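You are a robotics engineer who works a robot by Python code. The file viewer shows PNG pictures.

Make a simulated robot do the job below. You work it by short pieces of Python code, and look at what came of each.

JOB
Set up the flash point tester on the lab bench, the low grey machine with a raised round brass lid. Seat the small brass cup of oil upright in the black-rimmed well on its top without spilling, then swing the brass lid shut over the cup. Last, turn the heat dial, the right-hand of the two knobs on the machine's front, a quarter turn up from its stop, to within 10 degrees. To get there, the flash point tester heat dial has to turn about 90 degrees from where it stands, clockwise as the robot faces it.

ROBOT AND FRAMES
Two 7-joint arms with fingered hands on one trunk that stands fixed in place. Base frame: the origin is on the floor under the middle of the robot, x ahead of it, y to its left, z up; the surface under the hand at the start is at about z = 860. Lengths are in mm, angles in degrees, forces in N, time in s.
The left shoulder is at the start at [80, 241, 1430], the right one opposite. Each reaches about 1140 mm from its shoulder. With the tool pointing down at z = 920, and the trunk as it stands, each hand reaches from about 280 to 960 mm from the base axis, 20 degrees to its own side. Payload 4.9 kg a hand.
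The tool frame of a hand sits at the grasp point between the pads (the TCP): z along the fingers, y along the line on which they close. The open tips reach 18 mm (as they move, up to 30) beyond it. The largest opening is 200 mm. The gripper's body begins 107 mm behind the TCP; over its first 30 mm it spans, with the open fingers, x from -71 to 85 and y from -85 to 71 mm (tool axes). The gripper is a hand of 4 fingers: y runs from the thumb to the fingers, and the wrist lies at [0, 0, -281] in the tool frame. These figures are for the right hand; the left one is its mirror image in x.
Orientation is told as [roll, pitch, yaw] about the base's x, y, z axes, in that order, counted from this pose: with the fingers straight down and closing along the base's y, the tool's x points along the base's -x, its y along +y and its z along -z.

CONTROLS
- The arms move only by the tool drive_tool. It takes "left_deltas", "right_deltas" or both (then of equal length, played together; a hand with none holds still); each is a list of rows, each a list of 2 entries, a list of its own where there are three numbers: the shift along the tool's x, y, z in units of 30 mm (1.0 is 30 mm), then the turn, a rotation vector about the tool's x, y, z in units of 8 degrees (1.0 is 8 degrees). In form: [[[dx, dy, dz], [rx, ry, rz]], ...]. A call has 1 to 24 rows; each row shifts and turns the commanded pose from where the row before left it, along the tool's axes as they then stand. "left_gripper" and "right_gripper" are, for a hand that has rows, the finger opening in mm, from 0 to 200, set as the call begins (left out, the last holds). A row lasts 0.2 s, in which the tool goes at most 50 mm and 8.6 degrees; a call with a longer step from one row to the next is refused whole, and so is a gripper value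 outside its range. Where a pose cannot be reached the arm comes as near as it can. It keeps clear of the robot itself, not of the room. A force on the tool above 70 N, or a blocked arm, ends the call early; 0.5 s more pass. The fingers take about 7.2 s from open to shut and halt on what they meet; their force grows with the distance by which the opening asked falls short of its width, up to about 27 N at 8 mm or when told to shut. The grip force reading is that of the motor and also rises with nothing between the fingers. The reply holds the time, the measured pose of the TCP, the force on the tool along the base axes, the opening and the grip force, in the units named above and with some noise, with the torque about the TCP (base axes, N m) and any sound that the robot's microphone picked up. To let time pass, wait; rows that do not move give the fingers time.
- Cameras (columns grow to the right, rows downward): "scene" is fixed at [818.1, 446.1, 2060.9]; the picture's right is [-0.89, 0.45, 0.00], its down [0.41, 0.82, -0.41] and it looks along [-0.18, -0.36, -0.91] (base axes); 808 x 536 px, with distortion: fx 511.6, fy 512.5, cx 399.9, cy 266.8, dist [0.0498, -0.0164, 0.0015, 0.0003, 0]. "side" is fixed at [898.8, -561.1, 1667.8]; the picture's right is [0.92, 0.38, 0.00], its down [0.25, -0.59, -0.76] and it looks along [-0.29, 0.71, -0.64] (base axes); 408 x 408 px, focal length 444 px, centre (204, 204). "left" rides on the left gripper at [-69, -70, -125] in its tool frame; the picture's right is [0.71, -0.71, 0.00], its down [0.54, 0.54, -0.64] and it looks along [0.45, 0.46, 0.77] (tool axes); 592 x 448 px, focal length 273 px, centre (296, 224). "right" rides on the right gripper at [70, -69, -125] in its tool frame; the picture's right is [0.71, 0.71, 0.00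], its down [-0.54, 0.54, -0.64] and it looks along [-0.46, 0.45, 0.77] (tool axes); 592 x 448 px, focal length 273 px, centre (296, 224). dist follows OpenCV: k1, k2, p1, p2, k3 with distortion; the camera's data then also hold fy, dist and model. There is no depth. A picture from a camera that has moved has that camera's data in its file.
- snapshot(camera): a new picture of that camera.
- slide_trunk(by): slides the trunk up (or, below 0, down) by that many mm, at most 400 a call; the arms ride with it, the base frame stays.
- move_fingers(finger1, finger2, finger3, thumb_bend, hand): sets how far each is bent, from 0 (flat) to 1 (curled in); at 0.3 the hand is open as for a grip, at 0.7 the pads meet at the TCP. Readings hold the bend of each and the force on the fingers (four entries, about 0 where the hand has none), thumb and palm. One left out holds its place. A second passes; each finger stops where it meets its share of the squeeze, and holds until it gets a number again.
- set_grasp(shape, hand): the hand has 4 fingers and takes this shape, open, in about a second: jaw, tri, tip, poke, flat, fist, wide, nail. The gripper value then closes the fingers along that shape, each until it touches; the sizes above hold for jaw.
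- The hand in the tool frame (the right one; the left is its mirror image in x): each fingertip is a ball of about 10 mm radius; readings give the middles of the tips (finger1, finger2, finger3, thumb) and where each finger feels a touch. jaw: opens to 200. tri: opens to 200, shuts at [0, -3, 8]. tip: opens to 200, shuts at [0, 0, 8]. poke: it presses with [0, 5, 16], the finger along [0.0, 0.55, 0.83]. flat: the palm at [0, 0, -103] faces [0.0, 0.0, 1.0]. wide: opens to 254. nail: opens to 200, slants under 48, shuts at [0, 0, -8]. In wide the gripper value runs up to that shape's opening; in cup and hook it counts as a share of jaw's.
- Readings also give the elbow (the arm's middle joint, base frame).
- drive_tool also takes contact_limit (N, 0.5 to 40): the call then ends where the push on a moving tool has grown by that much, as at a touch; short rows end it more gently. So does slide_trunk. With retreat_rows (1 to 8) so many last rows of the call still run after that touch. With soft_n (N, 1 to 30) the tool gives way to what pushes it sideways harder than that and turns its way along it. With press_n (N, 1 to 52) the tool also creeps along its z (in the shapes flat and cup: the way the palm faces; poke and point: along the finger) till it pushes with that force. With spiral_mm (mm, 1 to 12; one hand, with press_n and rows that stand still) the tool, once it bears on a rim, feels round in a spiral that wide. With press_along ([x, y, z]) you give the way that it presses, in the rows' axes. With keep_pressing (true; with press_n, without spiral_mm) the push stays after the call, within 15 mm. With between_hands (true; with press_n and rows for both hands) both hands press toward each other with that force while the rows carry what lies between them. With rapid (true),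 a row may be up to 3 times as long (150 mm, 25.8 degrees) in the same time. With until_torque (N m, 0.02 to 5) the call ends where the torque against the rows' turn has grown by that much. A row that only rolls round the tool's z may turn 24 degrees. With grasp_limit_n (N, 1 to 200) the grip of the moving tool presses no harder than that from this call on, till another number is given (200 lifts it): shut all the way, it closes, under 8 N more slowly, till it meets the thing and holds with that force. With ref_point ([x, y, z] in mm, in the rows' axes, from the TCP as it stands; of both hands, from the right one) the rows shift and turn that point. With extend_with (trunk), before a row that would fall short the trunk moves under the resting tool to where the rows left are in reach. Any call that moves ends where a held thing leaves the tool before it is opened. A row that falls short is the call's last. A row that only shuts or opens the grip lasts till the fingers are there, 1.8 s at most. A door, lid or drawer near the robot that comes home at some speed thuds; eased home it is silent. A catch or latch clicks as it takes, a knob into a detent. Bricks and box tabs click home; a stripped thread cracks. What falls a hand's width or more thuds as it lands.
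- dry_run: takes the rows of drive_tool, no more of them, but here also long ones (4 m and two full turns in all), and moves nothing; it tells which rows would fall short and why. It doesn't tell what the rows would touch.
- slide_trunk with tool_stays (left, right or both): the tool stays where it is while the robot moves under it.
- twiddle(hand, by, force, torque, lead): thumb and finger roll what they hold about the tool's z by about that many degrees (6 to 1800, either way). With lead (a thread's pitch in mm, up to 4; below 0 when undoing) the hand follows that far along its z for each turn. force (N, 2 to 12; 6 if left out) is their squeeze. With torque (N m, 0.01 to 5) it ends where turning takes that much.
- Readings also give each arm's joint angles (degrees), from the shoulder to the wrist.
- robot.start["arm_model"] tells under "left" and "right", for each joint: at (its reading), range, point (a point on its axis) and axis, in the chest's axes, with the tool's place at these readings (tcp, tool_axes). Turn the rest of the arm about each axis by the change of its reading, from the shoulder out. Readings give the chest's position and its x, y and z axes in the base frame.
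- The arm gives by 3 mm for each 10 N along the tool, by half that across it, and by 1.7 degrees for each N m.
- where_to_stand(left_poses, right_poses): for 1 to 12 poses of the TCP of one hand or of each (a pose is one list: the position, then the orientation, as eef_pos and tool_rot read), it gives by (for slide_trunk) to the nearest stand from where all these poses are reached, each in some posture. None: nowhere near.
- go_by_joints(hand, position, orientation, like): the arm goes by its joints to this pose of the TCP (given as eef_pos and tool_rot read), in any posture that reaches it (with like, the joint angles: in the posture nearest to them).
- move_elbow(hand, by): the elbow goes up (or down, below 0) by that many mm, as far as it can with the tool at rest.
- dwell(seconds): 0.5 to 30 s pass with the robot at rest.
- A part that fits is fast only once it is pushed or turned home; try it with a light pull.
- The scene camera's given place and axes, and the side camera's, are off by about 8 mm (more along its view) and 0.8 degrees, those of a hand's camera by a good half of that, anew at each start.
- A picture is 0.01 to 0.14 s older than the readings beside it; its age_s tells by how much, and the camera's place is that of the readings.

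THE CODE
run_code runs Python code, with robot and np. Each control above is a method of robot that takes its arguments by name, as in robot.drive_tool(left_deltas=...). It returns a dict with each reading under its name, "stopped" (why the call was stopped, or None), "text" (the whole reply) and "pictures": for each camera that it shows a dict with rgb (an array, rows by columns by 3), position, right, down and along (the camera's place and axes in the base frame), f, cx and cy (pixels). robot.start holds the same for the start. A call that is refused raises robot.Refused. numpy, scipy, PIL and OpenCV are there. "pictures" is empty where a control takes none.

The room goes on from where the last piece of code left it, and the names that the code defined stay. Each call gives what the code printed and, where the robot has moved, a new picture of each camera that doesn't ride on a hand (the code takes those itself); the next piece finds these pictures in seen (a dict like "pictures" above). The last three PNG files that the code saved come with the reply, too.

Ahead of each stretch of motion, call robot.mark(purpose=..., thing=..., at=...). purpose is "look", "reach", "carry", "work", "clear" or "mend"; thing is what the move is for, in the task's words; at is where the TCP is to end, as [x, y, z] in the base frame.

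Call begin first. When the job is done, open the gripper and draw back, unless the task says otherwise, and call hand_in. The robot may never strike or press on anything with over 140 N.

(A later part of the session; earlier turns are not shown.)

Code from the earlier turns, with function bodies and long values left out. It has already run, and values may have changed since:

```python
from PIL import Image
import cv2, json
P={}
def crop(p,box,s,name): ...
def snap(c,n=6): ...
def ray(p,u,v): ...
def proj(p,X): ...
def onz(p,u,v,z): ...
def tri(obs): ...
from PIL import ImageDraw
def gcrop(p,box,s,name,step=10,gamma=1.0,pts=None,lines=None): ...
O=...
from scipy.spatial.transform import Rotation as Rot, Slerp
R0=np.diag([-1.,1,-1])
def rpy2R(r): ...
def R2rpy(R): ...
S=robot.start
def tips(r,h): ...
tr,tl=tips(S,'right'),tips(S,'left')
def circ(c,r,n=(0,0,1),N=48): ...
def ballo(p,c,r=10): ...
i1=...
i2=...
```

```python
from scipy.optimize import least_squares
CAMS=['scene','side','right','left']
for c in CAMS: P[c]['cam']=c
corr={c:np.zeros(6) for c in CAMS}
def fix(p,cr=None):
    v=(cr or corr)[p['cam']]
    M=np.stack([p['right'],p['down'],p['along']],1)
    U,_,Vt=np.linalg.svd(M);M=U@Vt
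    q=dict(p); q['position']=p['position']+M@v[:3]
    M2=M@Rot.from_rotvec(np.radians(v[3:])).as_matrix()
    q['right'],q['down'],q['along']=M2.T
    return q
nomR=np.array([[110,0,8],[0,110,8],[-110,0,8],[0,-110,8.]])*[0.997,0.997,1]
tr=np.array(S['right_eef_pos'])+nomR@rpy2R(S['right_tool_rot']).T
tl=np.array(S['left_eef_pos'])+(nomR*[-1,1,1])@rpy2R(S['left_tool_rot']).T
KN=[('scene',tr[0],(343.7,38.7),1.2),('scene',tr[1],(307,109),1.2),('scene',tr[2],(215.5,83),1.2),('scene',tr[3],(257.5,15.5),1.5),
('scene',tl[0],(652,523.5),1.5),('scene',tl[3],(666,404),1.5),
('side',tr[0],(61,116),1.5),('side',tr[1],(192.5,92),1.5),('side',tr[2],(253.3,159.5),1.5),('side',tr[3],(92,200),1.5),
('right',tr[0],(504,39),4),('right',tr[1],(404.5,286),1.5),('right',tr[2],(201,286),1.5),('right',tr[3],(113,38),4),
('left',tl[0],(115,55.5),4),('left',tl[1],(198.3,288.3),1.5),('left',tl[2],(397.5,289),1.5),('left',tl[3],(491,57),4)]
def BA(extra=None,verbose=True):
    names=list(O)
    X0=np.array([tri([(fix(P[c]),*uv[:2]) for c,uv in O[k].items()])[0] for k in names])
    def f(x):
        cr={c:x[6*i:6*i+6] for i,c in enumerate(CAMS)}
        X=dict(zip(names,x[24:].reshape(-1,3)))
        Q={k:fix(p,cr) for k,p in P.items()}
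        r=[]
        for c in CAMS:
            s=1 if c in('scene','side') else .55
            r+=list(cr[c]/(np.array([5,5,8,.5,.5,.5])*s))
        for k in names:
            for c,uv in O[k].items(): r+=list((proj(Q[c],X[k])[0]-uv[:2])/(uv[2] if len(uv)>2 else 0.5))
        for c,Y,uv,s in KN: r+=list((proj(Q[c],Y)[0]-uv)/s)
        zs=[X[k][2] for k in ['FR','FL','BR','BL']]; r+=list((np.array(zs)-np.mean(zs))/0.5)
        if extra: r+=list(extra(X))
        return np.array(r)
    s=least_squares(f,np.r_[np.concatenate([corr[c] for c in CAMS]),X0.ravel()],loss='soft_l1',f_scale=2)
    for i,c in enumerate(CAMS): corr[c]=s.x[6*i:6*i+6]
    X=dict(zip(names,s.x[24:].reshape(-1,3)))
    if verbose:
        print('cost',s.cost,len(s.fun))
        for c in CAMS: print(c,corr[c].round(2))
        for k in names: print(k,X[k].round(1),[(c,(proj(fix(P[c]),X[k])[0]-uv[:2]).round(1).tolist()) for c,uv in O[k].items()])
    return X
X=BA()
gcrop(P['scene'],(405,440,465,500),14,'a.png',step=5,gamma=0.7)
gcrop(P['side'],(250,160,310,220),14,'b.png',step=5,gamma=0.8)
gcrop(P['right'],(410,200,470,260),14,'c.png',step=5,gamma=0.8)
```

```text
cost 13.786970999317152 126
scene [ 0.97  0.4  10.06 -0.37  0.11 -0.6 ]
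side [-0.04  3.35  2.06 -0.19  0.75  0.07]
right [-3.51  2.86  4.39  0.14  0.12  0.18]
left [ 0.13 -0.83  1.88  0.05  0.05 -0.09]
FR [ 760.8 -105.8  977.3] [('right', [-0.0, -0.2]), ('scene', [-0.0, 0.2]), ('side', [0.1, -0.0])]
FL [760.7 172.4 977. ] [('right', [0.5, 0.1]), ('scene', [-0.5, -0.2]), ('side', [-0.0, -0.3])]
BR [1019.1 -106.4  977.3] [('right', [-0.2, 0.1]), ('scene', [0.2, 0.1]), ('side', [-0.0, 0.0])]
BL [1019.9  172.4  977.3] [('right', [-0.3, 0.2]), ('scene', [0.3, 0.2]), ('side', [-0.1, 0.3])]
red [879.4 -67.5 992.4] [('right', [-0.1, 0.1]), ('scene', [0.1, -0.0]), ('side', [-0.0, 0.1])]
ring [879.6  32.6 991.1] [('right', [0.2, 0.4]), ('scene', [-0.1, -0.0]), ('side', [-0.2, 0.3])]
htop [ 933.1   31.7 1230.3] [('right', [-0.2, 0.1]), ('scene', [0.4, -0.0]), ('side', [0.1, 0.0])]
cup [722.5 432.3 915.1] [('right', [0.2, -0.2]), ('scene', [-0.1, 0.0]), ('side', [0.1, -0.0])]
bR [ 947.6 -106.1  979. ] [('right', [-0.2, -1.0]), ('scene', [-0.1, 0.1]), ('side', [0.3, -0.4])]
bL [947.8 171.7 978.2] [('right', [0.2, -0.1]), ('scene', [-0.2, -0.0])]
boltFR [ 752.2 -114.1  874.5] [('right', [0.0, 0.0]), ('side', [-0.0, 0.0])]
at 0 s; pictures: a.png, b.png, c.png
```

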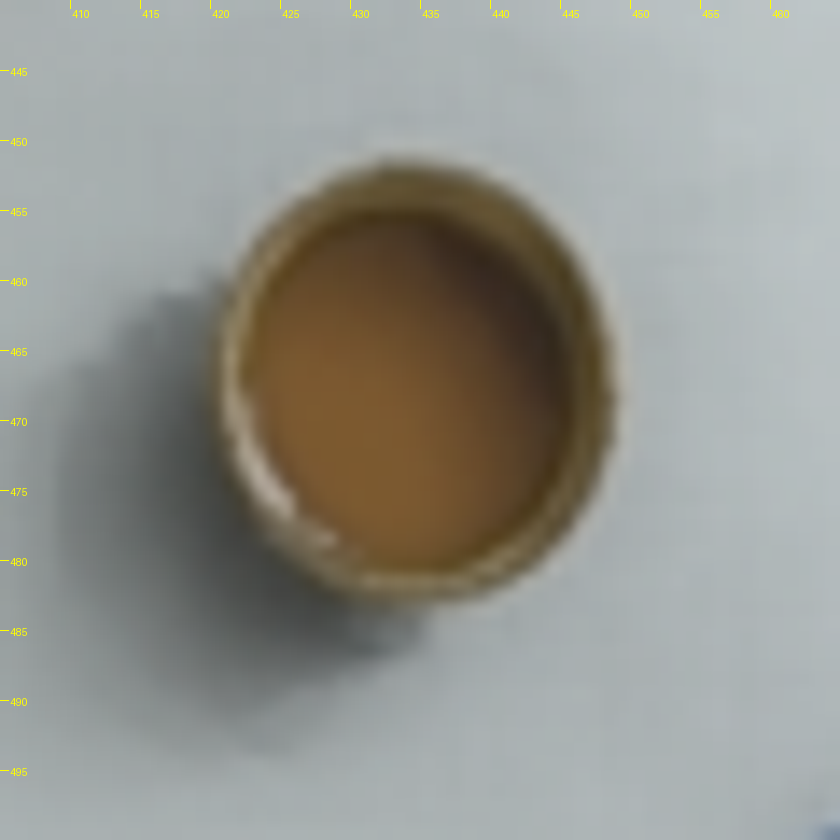

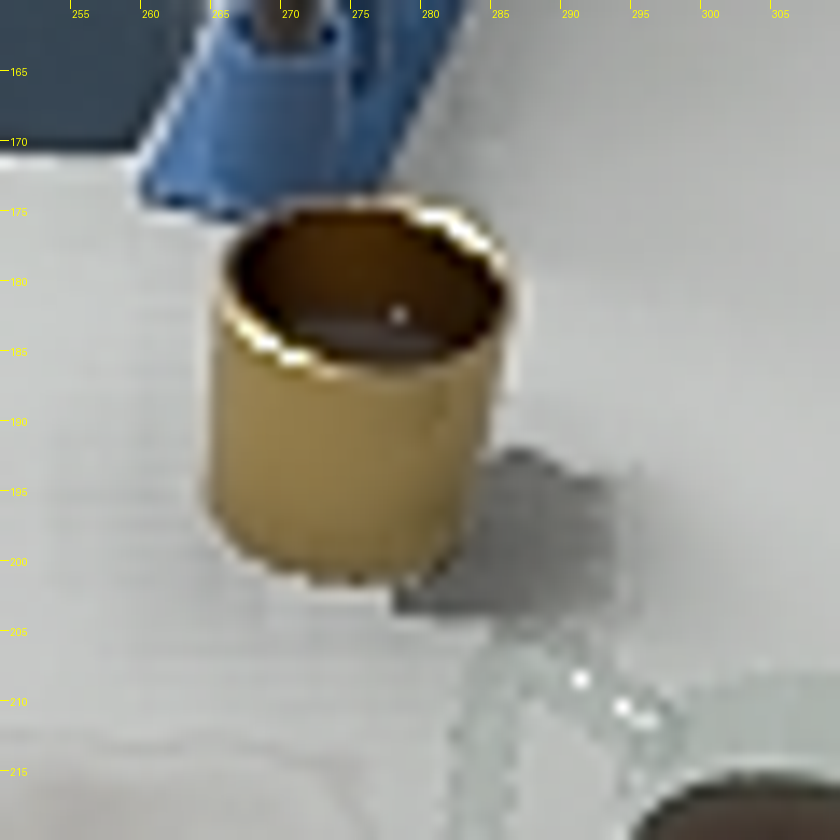

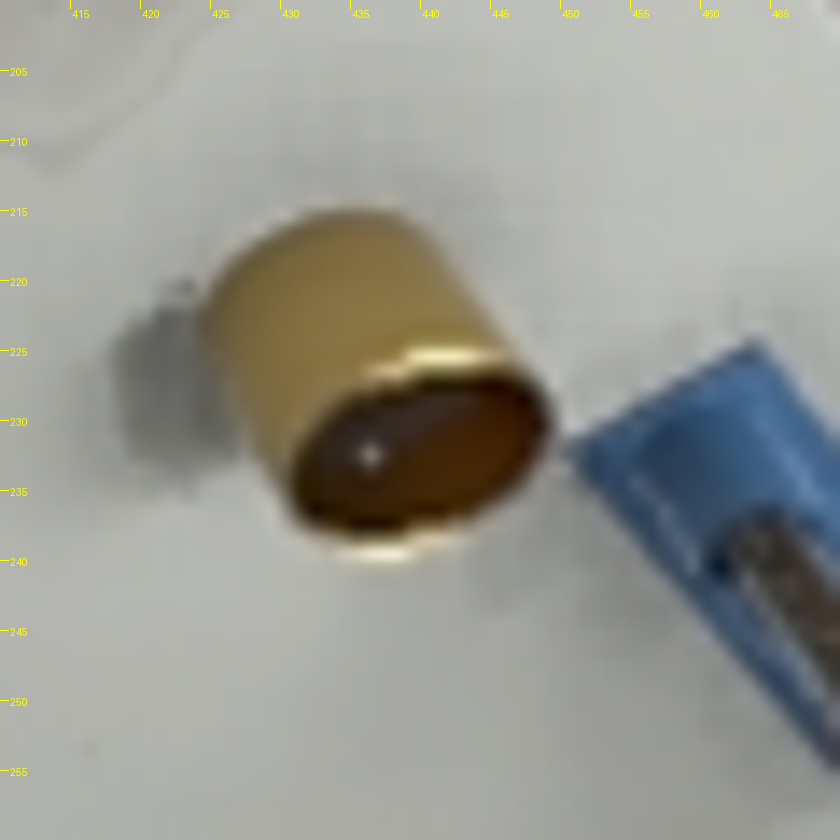

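```python
Q={k:fix(p) for k,p in P.items()}
cup=X['cup'];ring=X['ring']
def model(p):
    L=[circ(cup,29.5),circ([cup[0],cup[1],860],28.5),circ(ring,35),circ(ring,51),circ([ring[0],ring[1],977],35),circ([ring[0],ring[1],977],51)]
    return [proj(p,l) for l in L]
ims=[gcrop(Q['scene'],(405,440,465,500),7,None,lines=model(Q['scene'])),gcrop(Q['side'],(250,160,310,220),7,None,lines=model(Q['side'])),gcrop(Q['right'],(410,200,470,260),7,None,lines=model(Q['right']))]
ims2=[gcrop(Q['scene'],(256,290,316,350),7,None,gamma=.7,lines=model(Q['scene'])),gcrop(Q['side'],(276,255,336,315),7,None,gamma=.7,lines=model(Q['side'])),gcrop(Q['right'],(287,170,347,230),7,None,gamma=.7,lines=model(Q['right']))]
Image.fromarray(np.vstack([np.hstack(ims),np.hstack(ims2)])).save('a.png')
def T(**o): 
    x,e=tri([(Q[c],*uv) for c,uv in o.items()]); return x.round(1),e
print('knobR',T(scene=(333,267),side=(219,319),right=(333,124)))
print('knobL',T(scene=(367.5,341),side=(249.5,252),right=(381,177)))
print('hinge top',T(scene=(249.3,327.3),side=(348,278),right=(298,227.6)))
print('handle bottom',T(scene=(240,307),side=(357,232),right=(301.6,260)))
print('lid centre',T(scene=(244.5,318),right=(300.2,249),side=(352.5,252)))
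print('beaker rim',T(scene=(350,420.5),side=(310,217.5),right=(380,234)))
print('beaker handle',T(scene=(385,423),side=(287,207),right=(405,223)))
print('rack corner',onz(Q['scene'],460,502,860),onz(Q['scene'],479,491,860))
print('tube cap',T(scene=(481,507),side=(272.4,143.6)))
print('bench edge',onz(Q['scene'],370,230,860),onz(Q['scene'],509,497,860))
gcrop(Q['scene'],(310,245,350,290),18,'b.png',step=5,gamma=0.5)
i1=gcrop(Q['side'],(203,300,243,340),16,None,step=5,gamma=0.5);i2=gcrop(Q['right'],(308,108,348,148),16,None,step=5,gamma=0.5)
Image.fromarray(np.hstack([i1,i2])).save('c.png')
```

```text
knobR (array([737.4, -66.8, 928.2]), [1.0, 0.5, 0.8])
knobL (array([738.3, 132.4, 922.6]), [1.0, 1.0, 1.8])
hinge top (array([ 949.2,   31.8, 1036.4]), [1.1, 0.8, 1.3])
handle bottom (array([ 939. ,   32.5, 1149.5]), [1.3, 1.0, 0.6])
lid centre (array([ 944.6,   36. , 1103.9]), [1.6, 4.3, 3.5])
beaker rim (array([844.1, 276. , 947.2]), [2.5, 0.3, 2.6])
beaker handle (array([778.3, 311.4, 928.6]), [0.4, 3.0, 2.8])
rack corner [701.99634623 514.28621968 860.        ] [655.71330299 513.63088747 860.        ]
tube cap (array([679.3, 532.8, 965. ]), [0.8, 0.8])
bench edge [ 602.76070268 -152.77360263  860.        ] [604.5838927  550.89015393 860.        ]
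at 0 s; pictures: a.png, b.png, c.png
```

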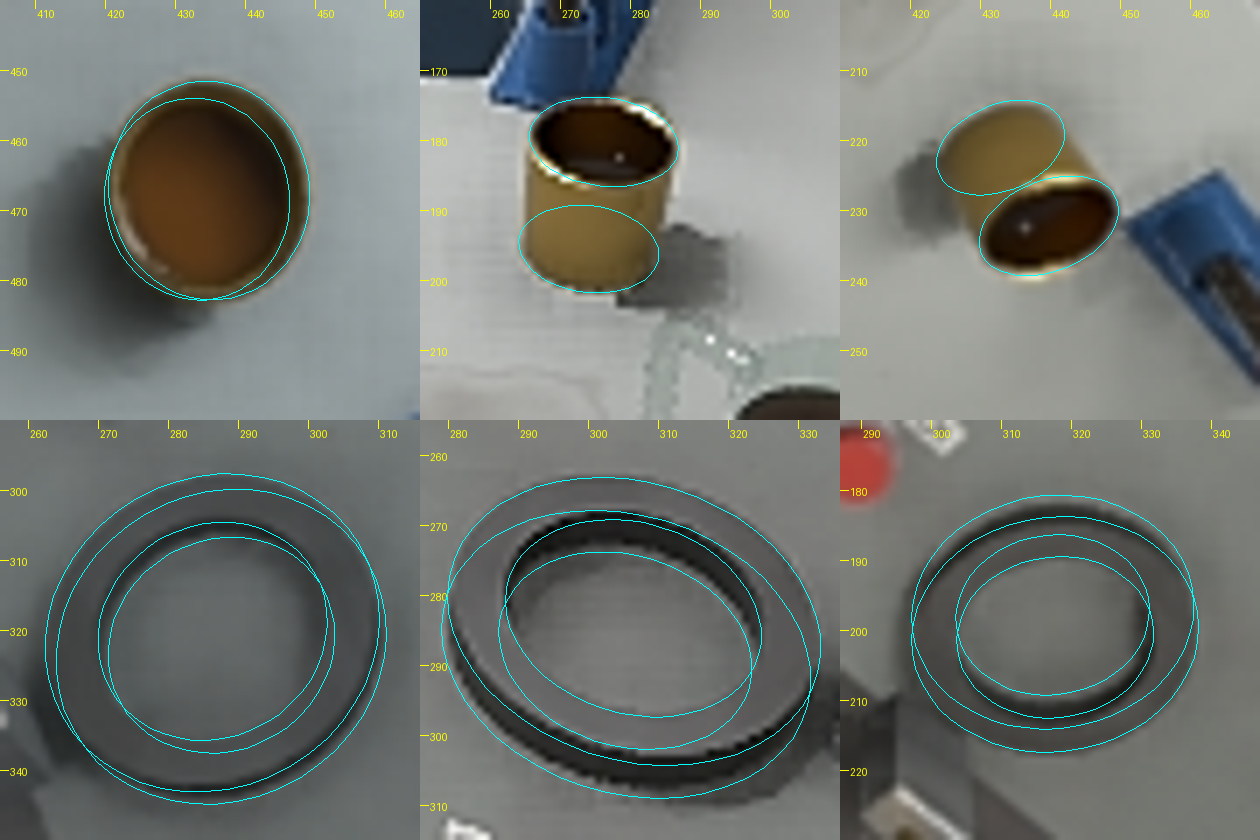

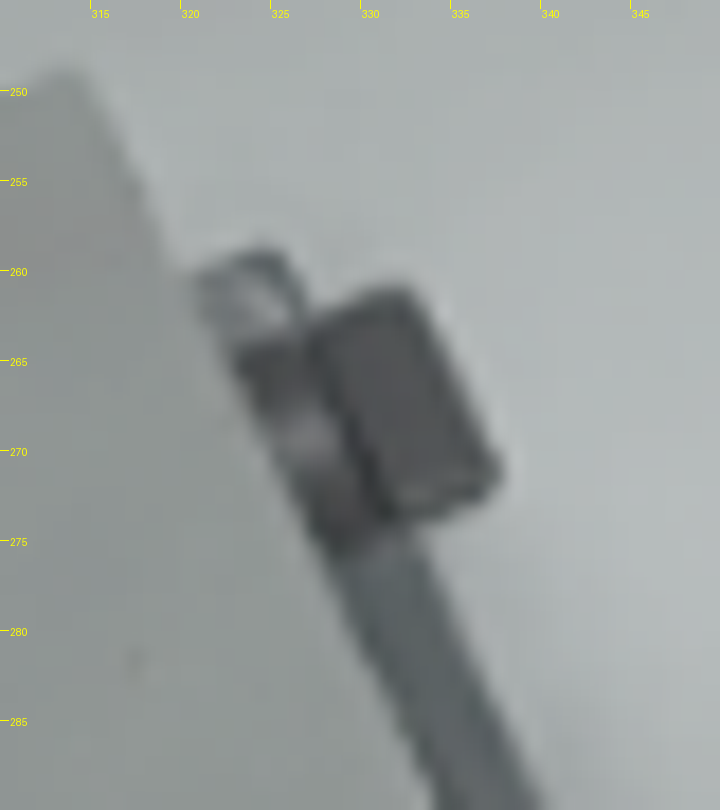

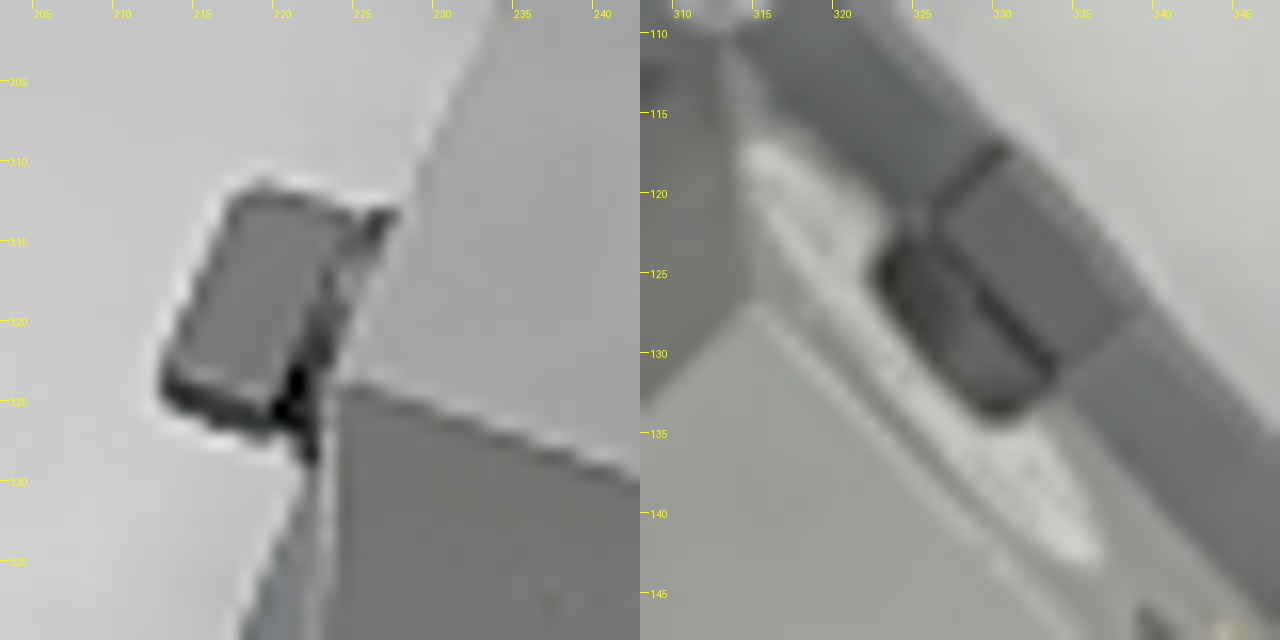

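```python
def Rx(a): return Rot.from_euler('x',a,degrees=True).as_matrix()
def Ry(a): return Rot.from_euler('y',a,degrees=True).as_matrix()
def Rz(a): return Rot.from_euler('z',a,degrees=True).as_matrix()
def state(n=1):
    return robot.snapshot(camera='side')
r=state(); print([k for k in r]); print(r['text'][:300])
def pose(r,h='left'): return np.array(r[h+'_eef_pos'],float),rpy2R(r[h+'_tool_rot'])
def rows(p0,poses):
    out=[];p,R=p0
    for q,Rq in poses:
        out.append([(R.T@(np.array(q)-p)/30).tolist(),(Rot.from_matrix(R.T@Rq).as_rotvec(degrees=True)/8).tolist()]);p,R=np.array(q,float),Rq
    return out
Rc=Ry(-15)@Rz(-45)@R0
H=np.array([949.5,32,1038])
def lidpose(a,tilt,rad=168,roll=-45):
    R=Ry(-tilt)@Rz(roll)@R0
    c=H+rad*np.array([-np.cos(np.radians(a)),0,np.sin(np.radians(a))]); return c-13*R[:,2],R
K=np.array([738,-67,922.])
def knobpose(a,roll,el=17,lat=17,back=0):
    R=Rx(a)@Rz(-lat)@Ry(-(90-el))@Rz(roll)@R0
    return K-(13+back)*R[:,2],R
for roll in [0,90]:
    seq=[([700,432,1020],Rc),([718,432,916],Rc),([718,432,1075],Rc),([875,32,1075],Rc),([875,32,1034],Rc),([850,32,1120],Rc),([880,32,1270],lidpose(85,30)[1]),lidpose(85,30),lidpose(60,40),lidpose(30,52),lidpose(0,65),lidpose(0,65,240),knobpose(0,roll,back=60),knobpose(0,roll),knobpose(45,roll),knobpose(90,roll),knobpose(90,roll,back=80)]
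    for a in (0,90):
        p,R=knobpose(a,roll); print('cam',(p+R@[-69,-70,-125]).round())
    d=robot.dry_run(left_deltas=rows(pose(S),seq)); print(roll,d['text'])
```

```text
['stopped', 'text', 'taken', 'pictures']
taken
cam [ 611. -101. 1028.]
cam [ 611. -173.  888.]
0 every row is in reach
left fingertips at the last pose, as now bent (base frame): [[690.0, -196.0, 934.0], [692.0, -92.0, 1049.0], [629.0, 14.0, 954.0], [628.0, -91.0, 839.0]]
cam [ 652.   32. 1029.]
cam [ 652. -174. 1021.]
90 every row is in reach
left fingertips at the last pose, as now bent (base frame): [[692.0, -92.0, 1049.0], [629.0, 14.0, 954.0], [628.0, -91.0, 839.0], [690.0, -196.0, 934.0]]
at 0 s; pictures: scene, side
```

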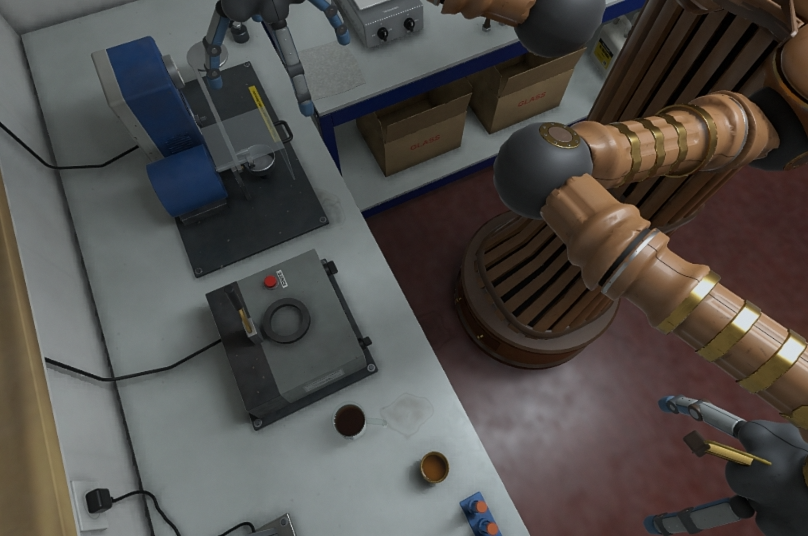

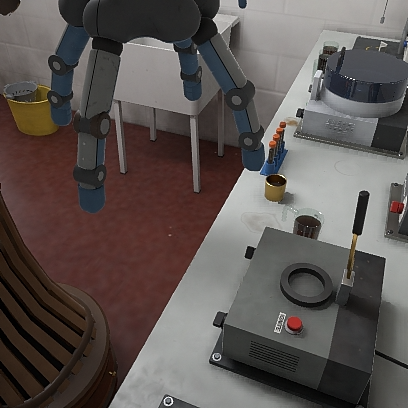

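```python
def ease(n):
    t=np.arange(1,n+1)/n; return 0.5-0.5*np.cos(np.pi*t)
def line(a,b,n,via=None):
    sl=Slerp([0,1],Rot.from_matrix([a[1],b[1]]));out=[]
    C=[np.array(a[0],float)]+[np.array(v,float) for v in (via or [])]+[np.array(b[0],float)]
    for s in ease(n):
        c=list(C)
        while len(c)>1: c=[(1-s)*c[i]+s*c[i+1] for i in range(len(c)-1)]
        out.append((c[0],sl(min(s,1)).as_matrix()))
    return out
last=S
def show(r):
    print('stopped:',r['stopped'])
    print('\n'.join(l for l in r['text'].split('\n') if not l.startswith(('right_','chest axes','trunk'))))
def go(poses,quiet=False,**k):
    global last
    last=robot.drive_tool(left_deltas=rows(pose(last),poses),**k)
    if not quiet: show(last)
    return last
def shot(c,name,n=5):
    p=snap(c,n);p['cam']=c;P[name]=p;Q[name]=fix(p);return Q[name]
G=np.array([722.3,432.3,899.])
pre=G-(16+85)*Rc[:,2]
robot.mark(purpose='reach',thing='small brass cup of oil',at=(G-16*Rc[:,2]).round().tolist())
go(line(pose(last),(pre,Rc),18,via=[[660,440,1140]]),left_gripper=100)
p=shot('left','L1');shot('scene','S1');shot('side','D1');r1=last
gcrop(p,(0,0,592,448),2.2,'a.png',step=20,lines=model(p)+[ballo(p,t) for t in tips(last,'left')])
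```

```text
stopped: None
t: 4.5
left_eef_pos: [696.5, 433.0, 996.9]
left_tool_rot: [10.8, -10.3, -45.6]
left_ft_force: [0.2, -0.3, 0.0]
left_wrist_torque: [-0.03, 0.0, 0.03]
left_finger_gap: 98.7
left_grasp_force: 0.0
left_shape: jaw
left_bend: [0.5, 0.5, 0.5, 0.5]
left_finger forces: [0.0, 0.1, 0.2, 0.0, 0.0, 0.0]
left_fingertips: [[-60.1, 0.0, 7.7], [0.4, 59.7, 8.5], [59.1, 0.5, 7.9], [-0.4, -59.1, 7.4]]
left_joint angles: [-30.6, 83.2, 104.5, 104.8, -64.3, -74.3, -34.6]
left_elbow: [483.1, 53.2, 1365.3]
left joints allow a turn about the tool's z of: [190.0, -210.0]
chest position: [8.3, 2.0, 1428.6]
at 4 s; pictures: scene, side, a.png
```

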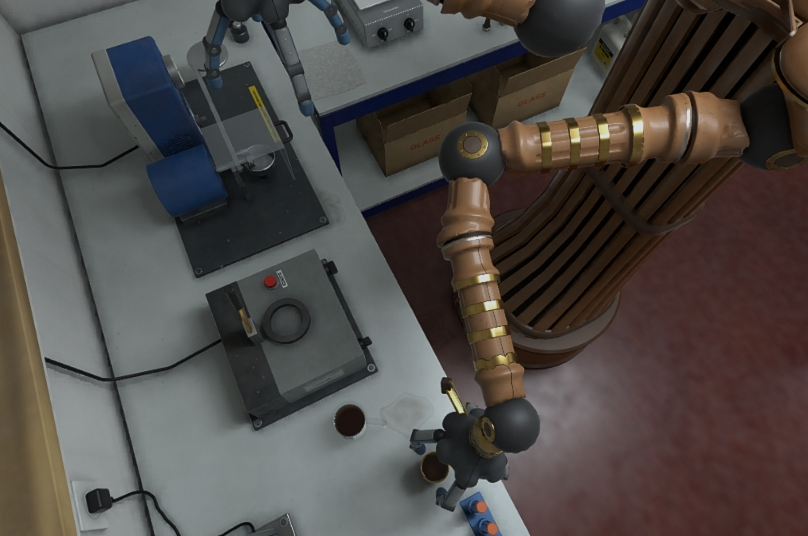

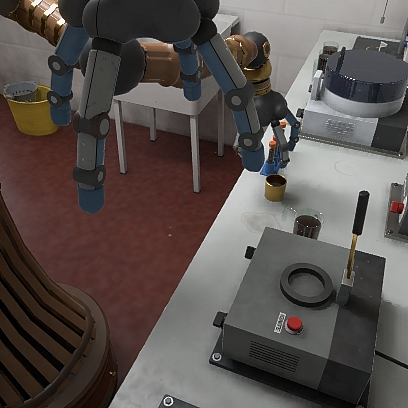

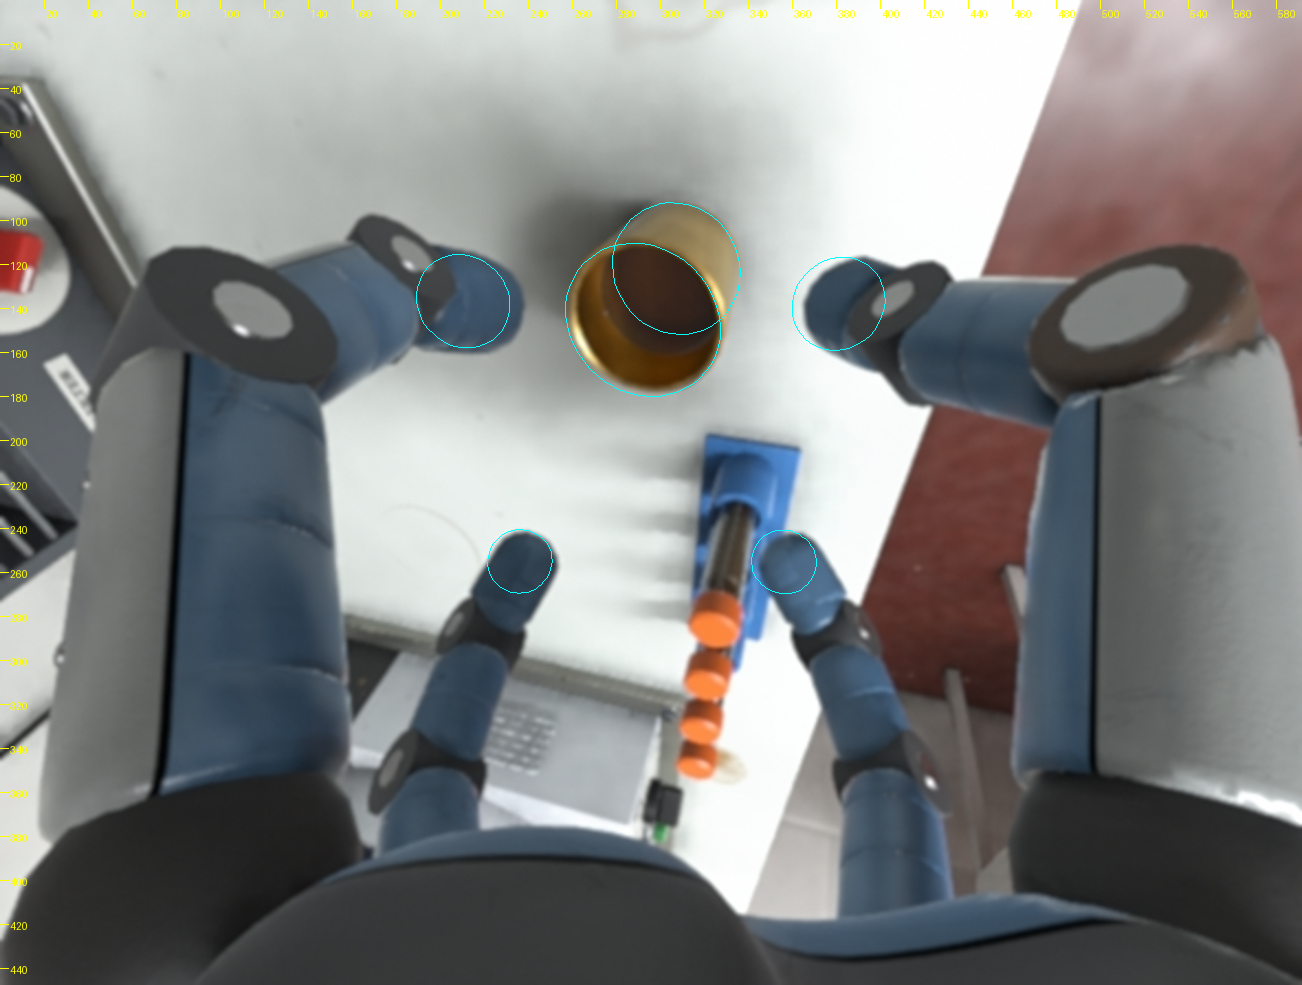

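```python
for rr,nm in [(S,'left'),(r1,'L1')]:
    p0,R=pose(rr); print(R.T@(P[nm]['position']-p0),R.T@P[nm]['along'],R.T@P[nm]['right'])
tg=G-8*Rc[:,2]
robot.mark(purpose='reach',thing='small brass cup of oil',at=tg.round().tolist())
go(line(pose(last),(tg,Rc),9,via=[[714,432.3,955]]),left_gripper=82)
p=shot('left','L2');r2=last
gcrop(p,(100,60,500,360),3,'a.png',step=20,lines=model(p)+[ballo(p,t) for t in tips(last,'left')])
print(tips(last,'left'))
```

```text
[ -70.68259863  -67.53460859 -124.3885722 ] [0.45466203 0.45527455 0.76541016] [ 0.70640311 -0.70779976  0.00130359]
[ -69.25239272  -68.21349456 -125.39966213] [0.4553485  0.45501456 0.76523774] [ 0.70775807 -0.70643047 -0.00102168]
stopped: None
t: 6.7
left_eef_pos: [718.5, 433.5, 906.5]
left_tool_rot: [10.9, -10.6, -46.1]
left_ft_force: [0.2, -0.3, 0.3]
left_wrist_torque: [0.0, 0.0, -0.03]
left_finger_gap: 79.9
left_grasp_force: 0.1
left_shape: jaw
left_bend: [0.54, 0.54, 0.54, 0.54]
left_finger forces: [0.0, 0.0, 0.1, 0.0, 0.0, 0.0]
left_fingertips: [[-49.5, -0.1, 8.3], [1.0, 49.5, 7.6], [49.8, 0.1, 8.3], [0.0, -51.2, 9.2]]
left_joint angles: [-28.0, 76.9, 109.1, 95.5, -58.5, -68.7, -32.6]
left_elbow: [479.7, 73.8, 1312.8]
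left joints allow a turn about the tool's z of: [190.0, -220.0]
chest position: [8.3, 2.1, 1428.3]
[[754.33981324 398.37877595 907.57582898]
 [753.63573983 469.16039812 908.18100945]
 [686.79668122 468.84970437 889.34663358]
 [685.91412277 397.36392863 888.10367016]]
at 7 s; pictures: scene, side, a.png
```

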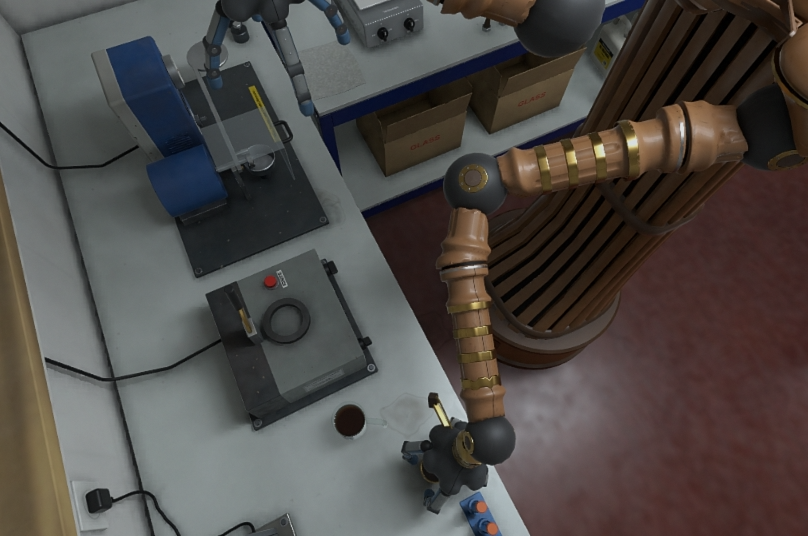

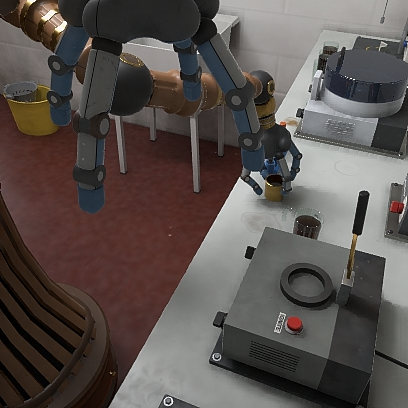

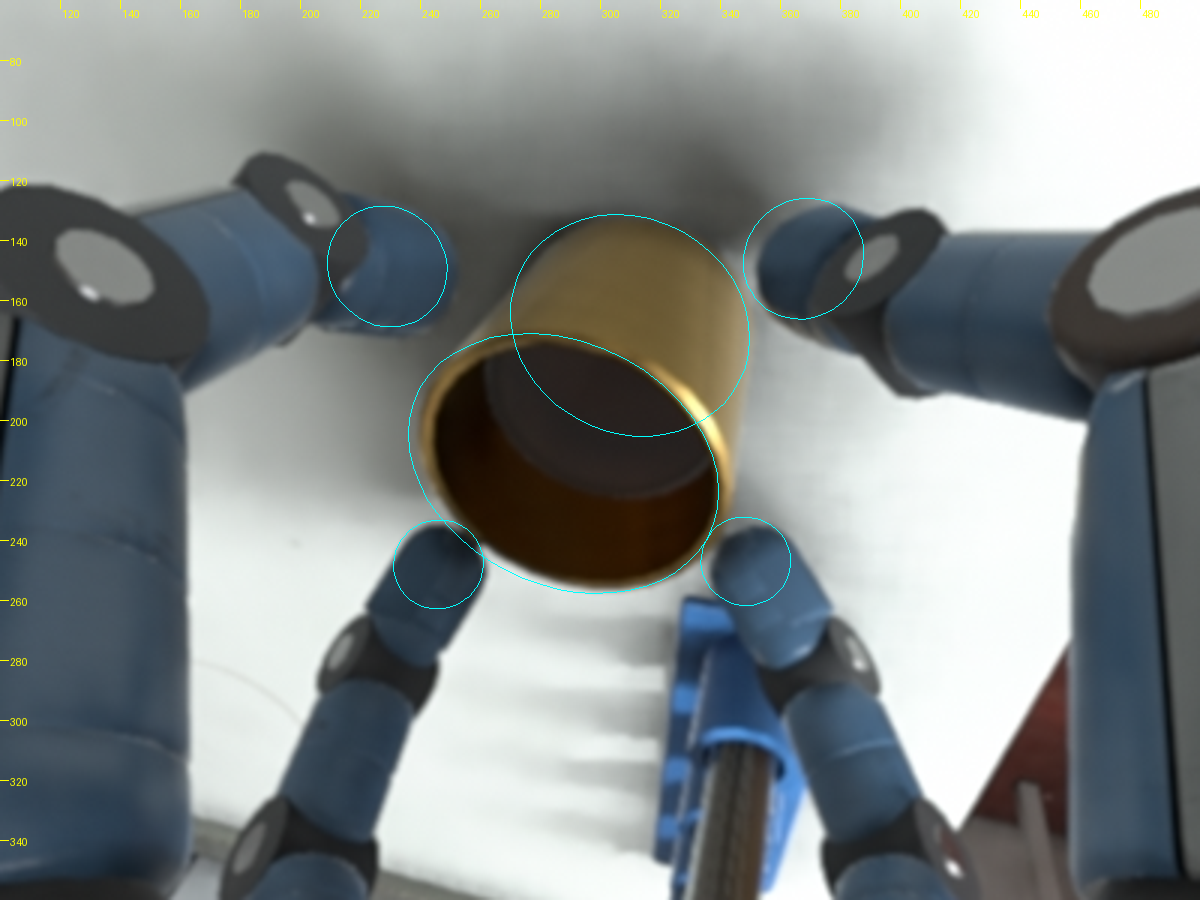

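```python
Z=[[0,0,0],[0,0,0]]
last=robot.drive_tool(left_deltas=[Z],left_gripper=0,grasp_limit_n=12);show(last)
p=shot('left','L3');r3=last
gcrop(p,(100,60,500,360),3,'a.png',step=20,lines=model(p)+[ballo(p,t) for t in tips(last,'left')])
print(tips(last,'left'))
```

```text
stopped: None
t: 8.6
left_eef_pos: [718.3, 433.5, 906.0]
left_tool_rot: [10.8, -10.6, -46.1]
left_ft_force: [-1.0, -0.4, -0.2]
left_mean force: [-0.16, -0.1, 0.15]
left_wrist_torque: [-0.03, 0.05, -0.05]
left_finger_gap: 54.4
left_grasp_force: 12.5
left_shape: jaw
left_bend: [0.58, 0.59, 0.62, 0.59]
left_finger forces: [9.0, 9.7, 8.7, 0.0, 9.9, 0.0]
left_fingertips: [[-40.7, -0.2, 6.7], [-0.3, 37.5, 8.5], [31.2, 0.0, 7.0], [-0.3, -35.1, 8.3]]
left_touch: [[-34.7, 1.6, 6.0], [-0.4, 30.1, 7.1], [23.7, -0.9, 8.5], [-0.7, -28.5, 8.5]]
left_joint angles: [-27.9, 76.9, 109.2, 95.4, -58.6, -68.7, -32.6]
left_elbow: [480.1, 76.1, 1313.4]
left joints allow a turn about the tool's z of: [190.0, -220.0]
chest position: [8.5, 2.2, 1428.3]
[[747.6471695  404.53102786 906.98096665]
 [746.36288451 459.75861326 904.7551135 ]
 [698.85721697 455.59568464 893.50204383]
 [696.66060649 408.50622607 891.57648056]]
at 9 s; pictures: scene, side, a.png
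```

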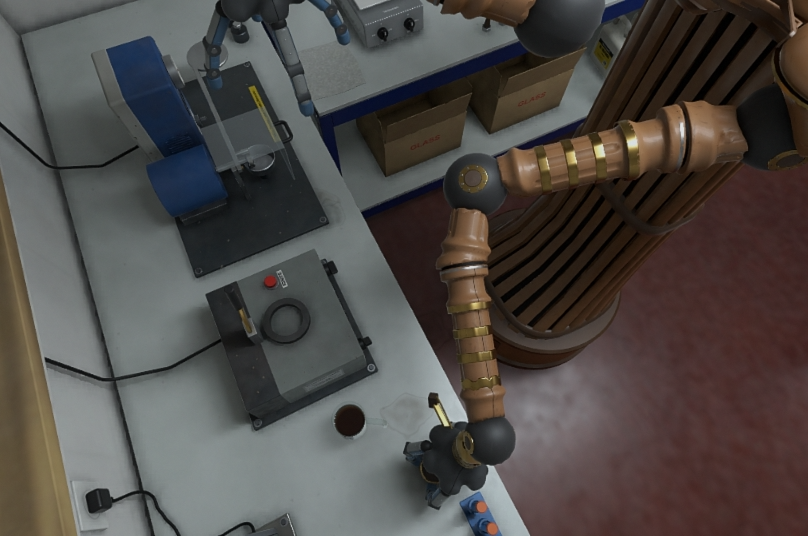

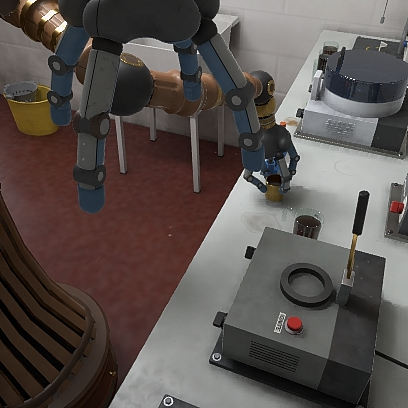

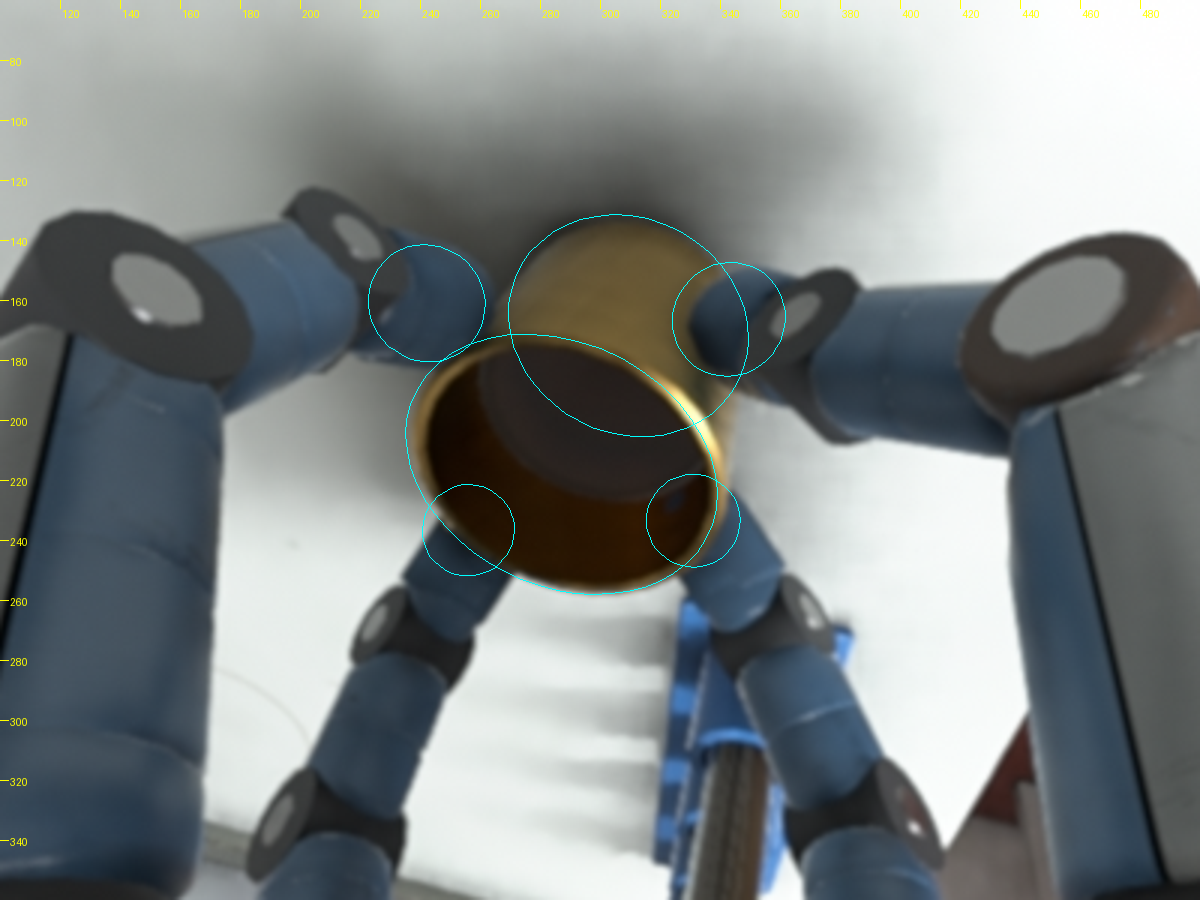

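```python
off=np.array([722.4,432.1,860])-np.array([718.4,433.5,906.2])
W=np.array([879.6,32.8,977.5])
seat=W-off
path=line(pose(last),(seat+[0,0,42],Rc),24,via=[[718,433,1060],[725,330,1130],[830,50,1110]])
print(np.array([q for q,_ in path]).round()[::2]+off.round())
robot.mark(purpose='carry',thing='small brass cup of oil',at=seat.round().tolist())
go(path)
p=shot('left','L4');r4=last;shot('scene','S4');shot('side','D4');shot('right','R4')
def model2(p,r):
    b=pose(r)[0]+off
    L=[circ(b+[0,0,55.5],29),circ(b,28.5),circ(ring,35),circ(ring,50)]
    return [proj(p,l) for l in L]
gcrop(p,(0,0,592,448),2.2,'a.png',step=20,lines=model2(p,last))
gcrop(Q['D4'],(220,130,408,340),5,'b.png',lines=model2(Q['D4'],last))
gcrop(Q['R4'],(250,150,420,330),6,'c.png',lines=model2(Q['R4'],last))
```

```text
[[ 722.  432.  863.]
 [ 722.  432.  883.]
 [ 723.  425.  918.]
 [ 726.  407.  961.]
 [ 735.  369. 1002.]
 [ 751.  309. 1033.]
 [ 776.  234. 1050.]
 [ 806.  157. 1053.]
 [ 835.   94. 1047.]
 [ 858.   55. 1036.]
 [ 872.   38. 1026.]
 [ 879.   33. 1020.]]
stopped: None
t: 14.6
left_eef_pos: [874.4, 31.2, 1066.9]
left_tool_rot: [10.9, -10.6, -46.1]
left_ft_force: [0.8, -0.9, -3.0]
left_wrist_torque: [0.04, 0.01, -0.01]
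left_finger_gap: 55.6
left_grasp_force: 12.1
left_shape: jaw
left_bend: [0.58, 0.59, 0.62, 0.59]
left_finger forces: [10.5, 10.4, 8.5, 0.1, 10.6, 0.0]
left_fingertips: [[-40.7, -0.2, 6.7], [1.2, 37.1, 7.7], [30.4, 0.2, 8.3], [0.5, -34.3, 7.1]]
left_touch: [[-34.6, 0.8, 6.3], [-1.6, 29.5, 5.8], [24.0, -1.2, 8.1], [-1.2, -29.0, 8.3]]
left_joint angles: [-50.5, 86.0, 96.5, 71.2, -82.3, -68.2, 22.2]
left_elbow: [397.1, -75.8, 1396.2]
left joints allow a turn about the tool's z of: [200.0, -150.0]
chest position: [7.7, -0.2, 1432.3]
at 15 s; pictures: scene, side, a.png, b.png, c.png
```

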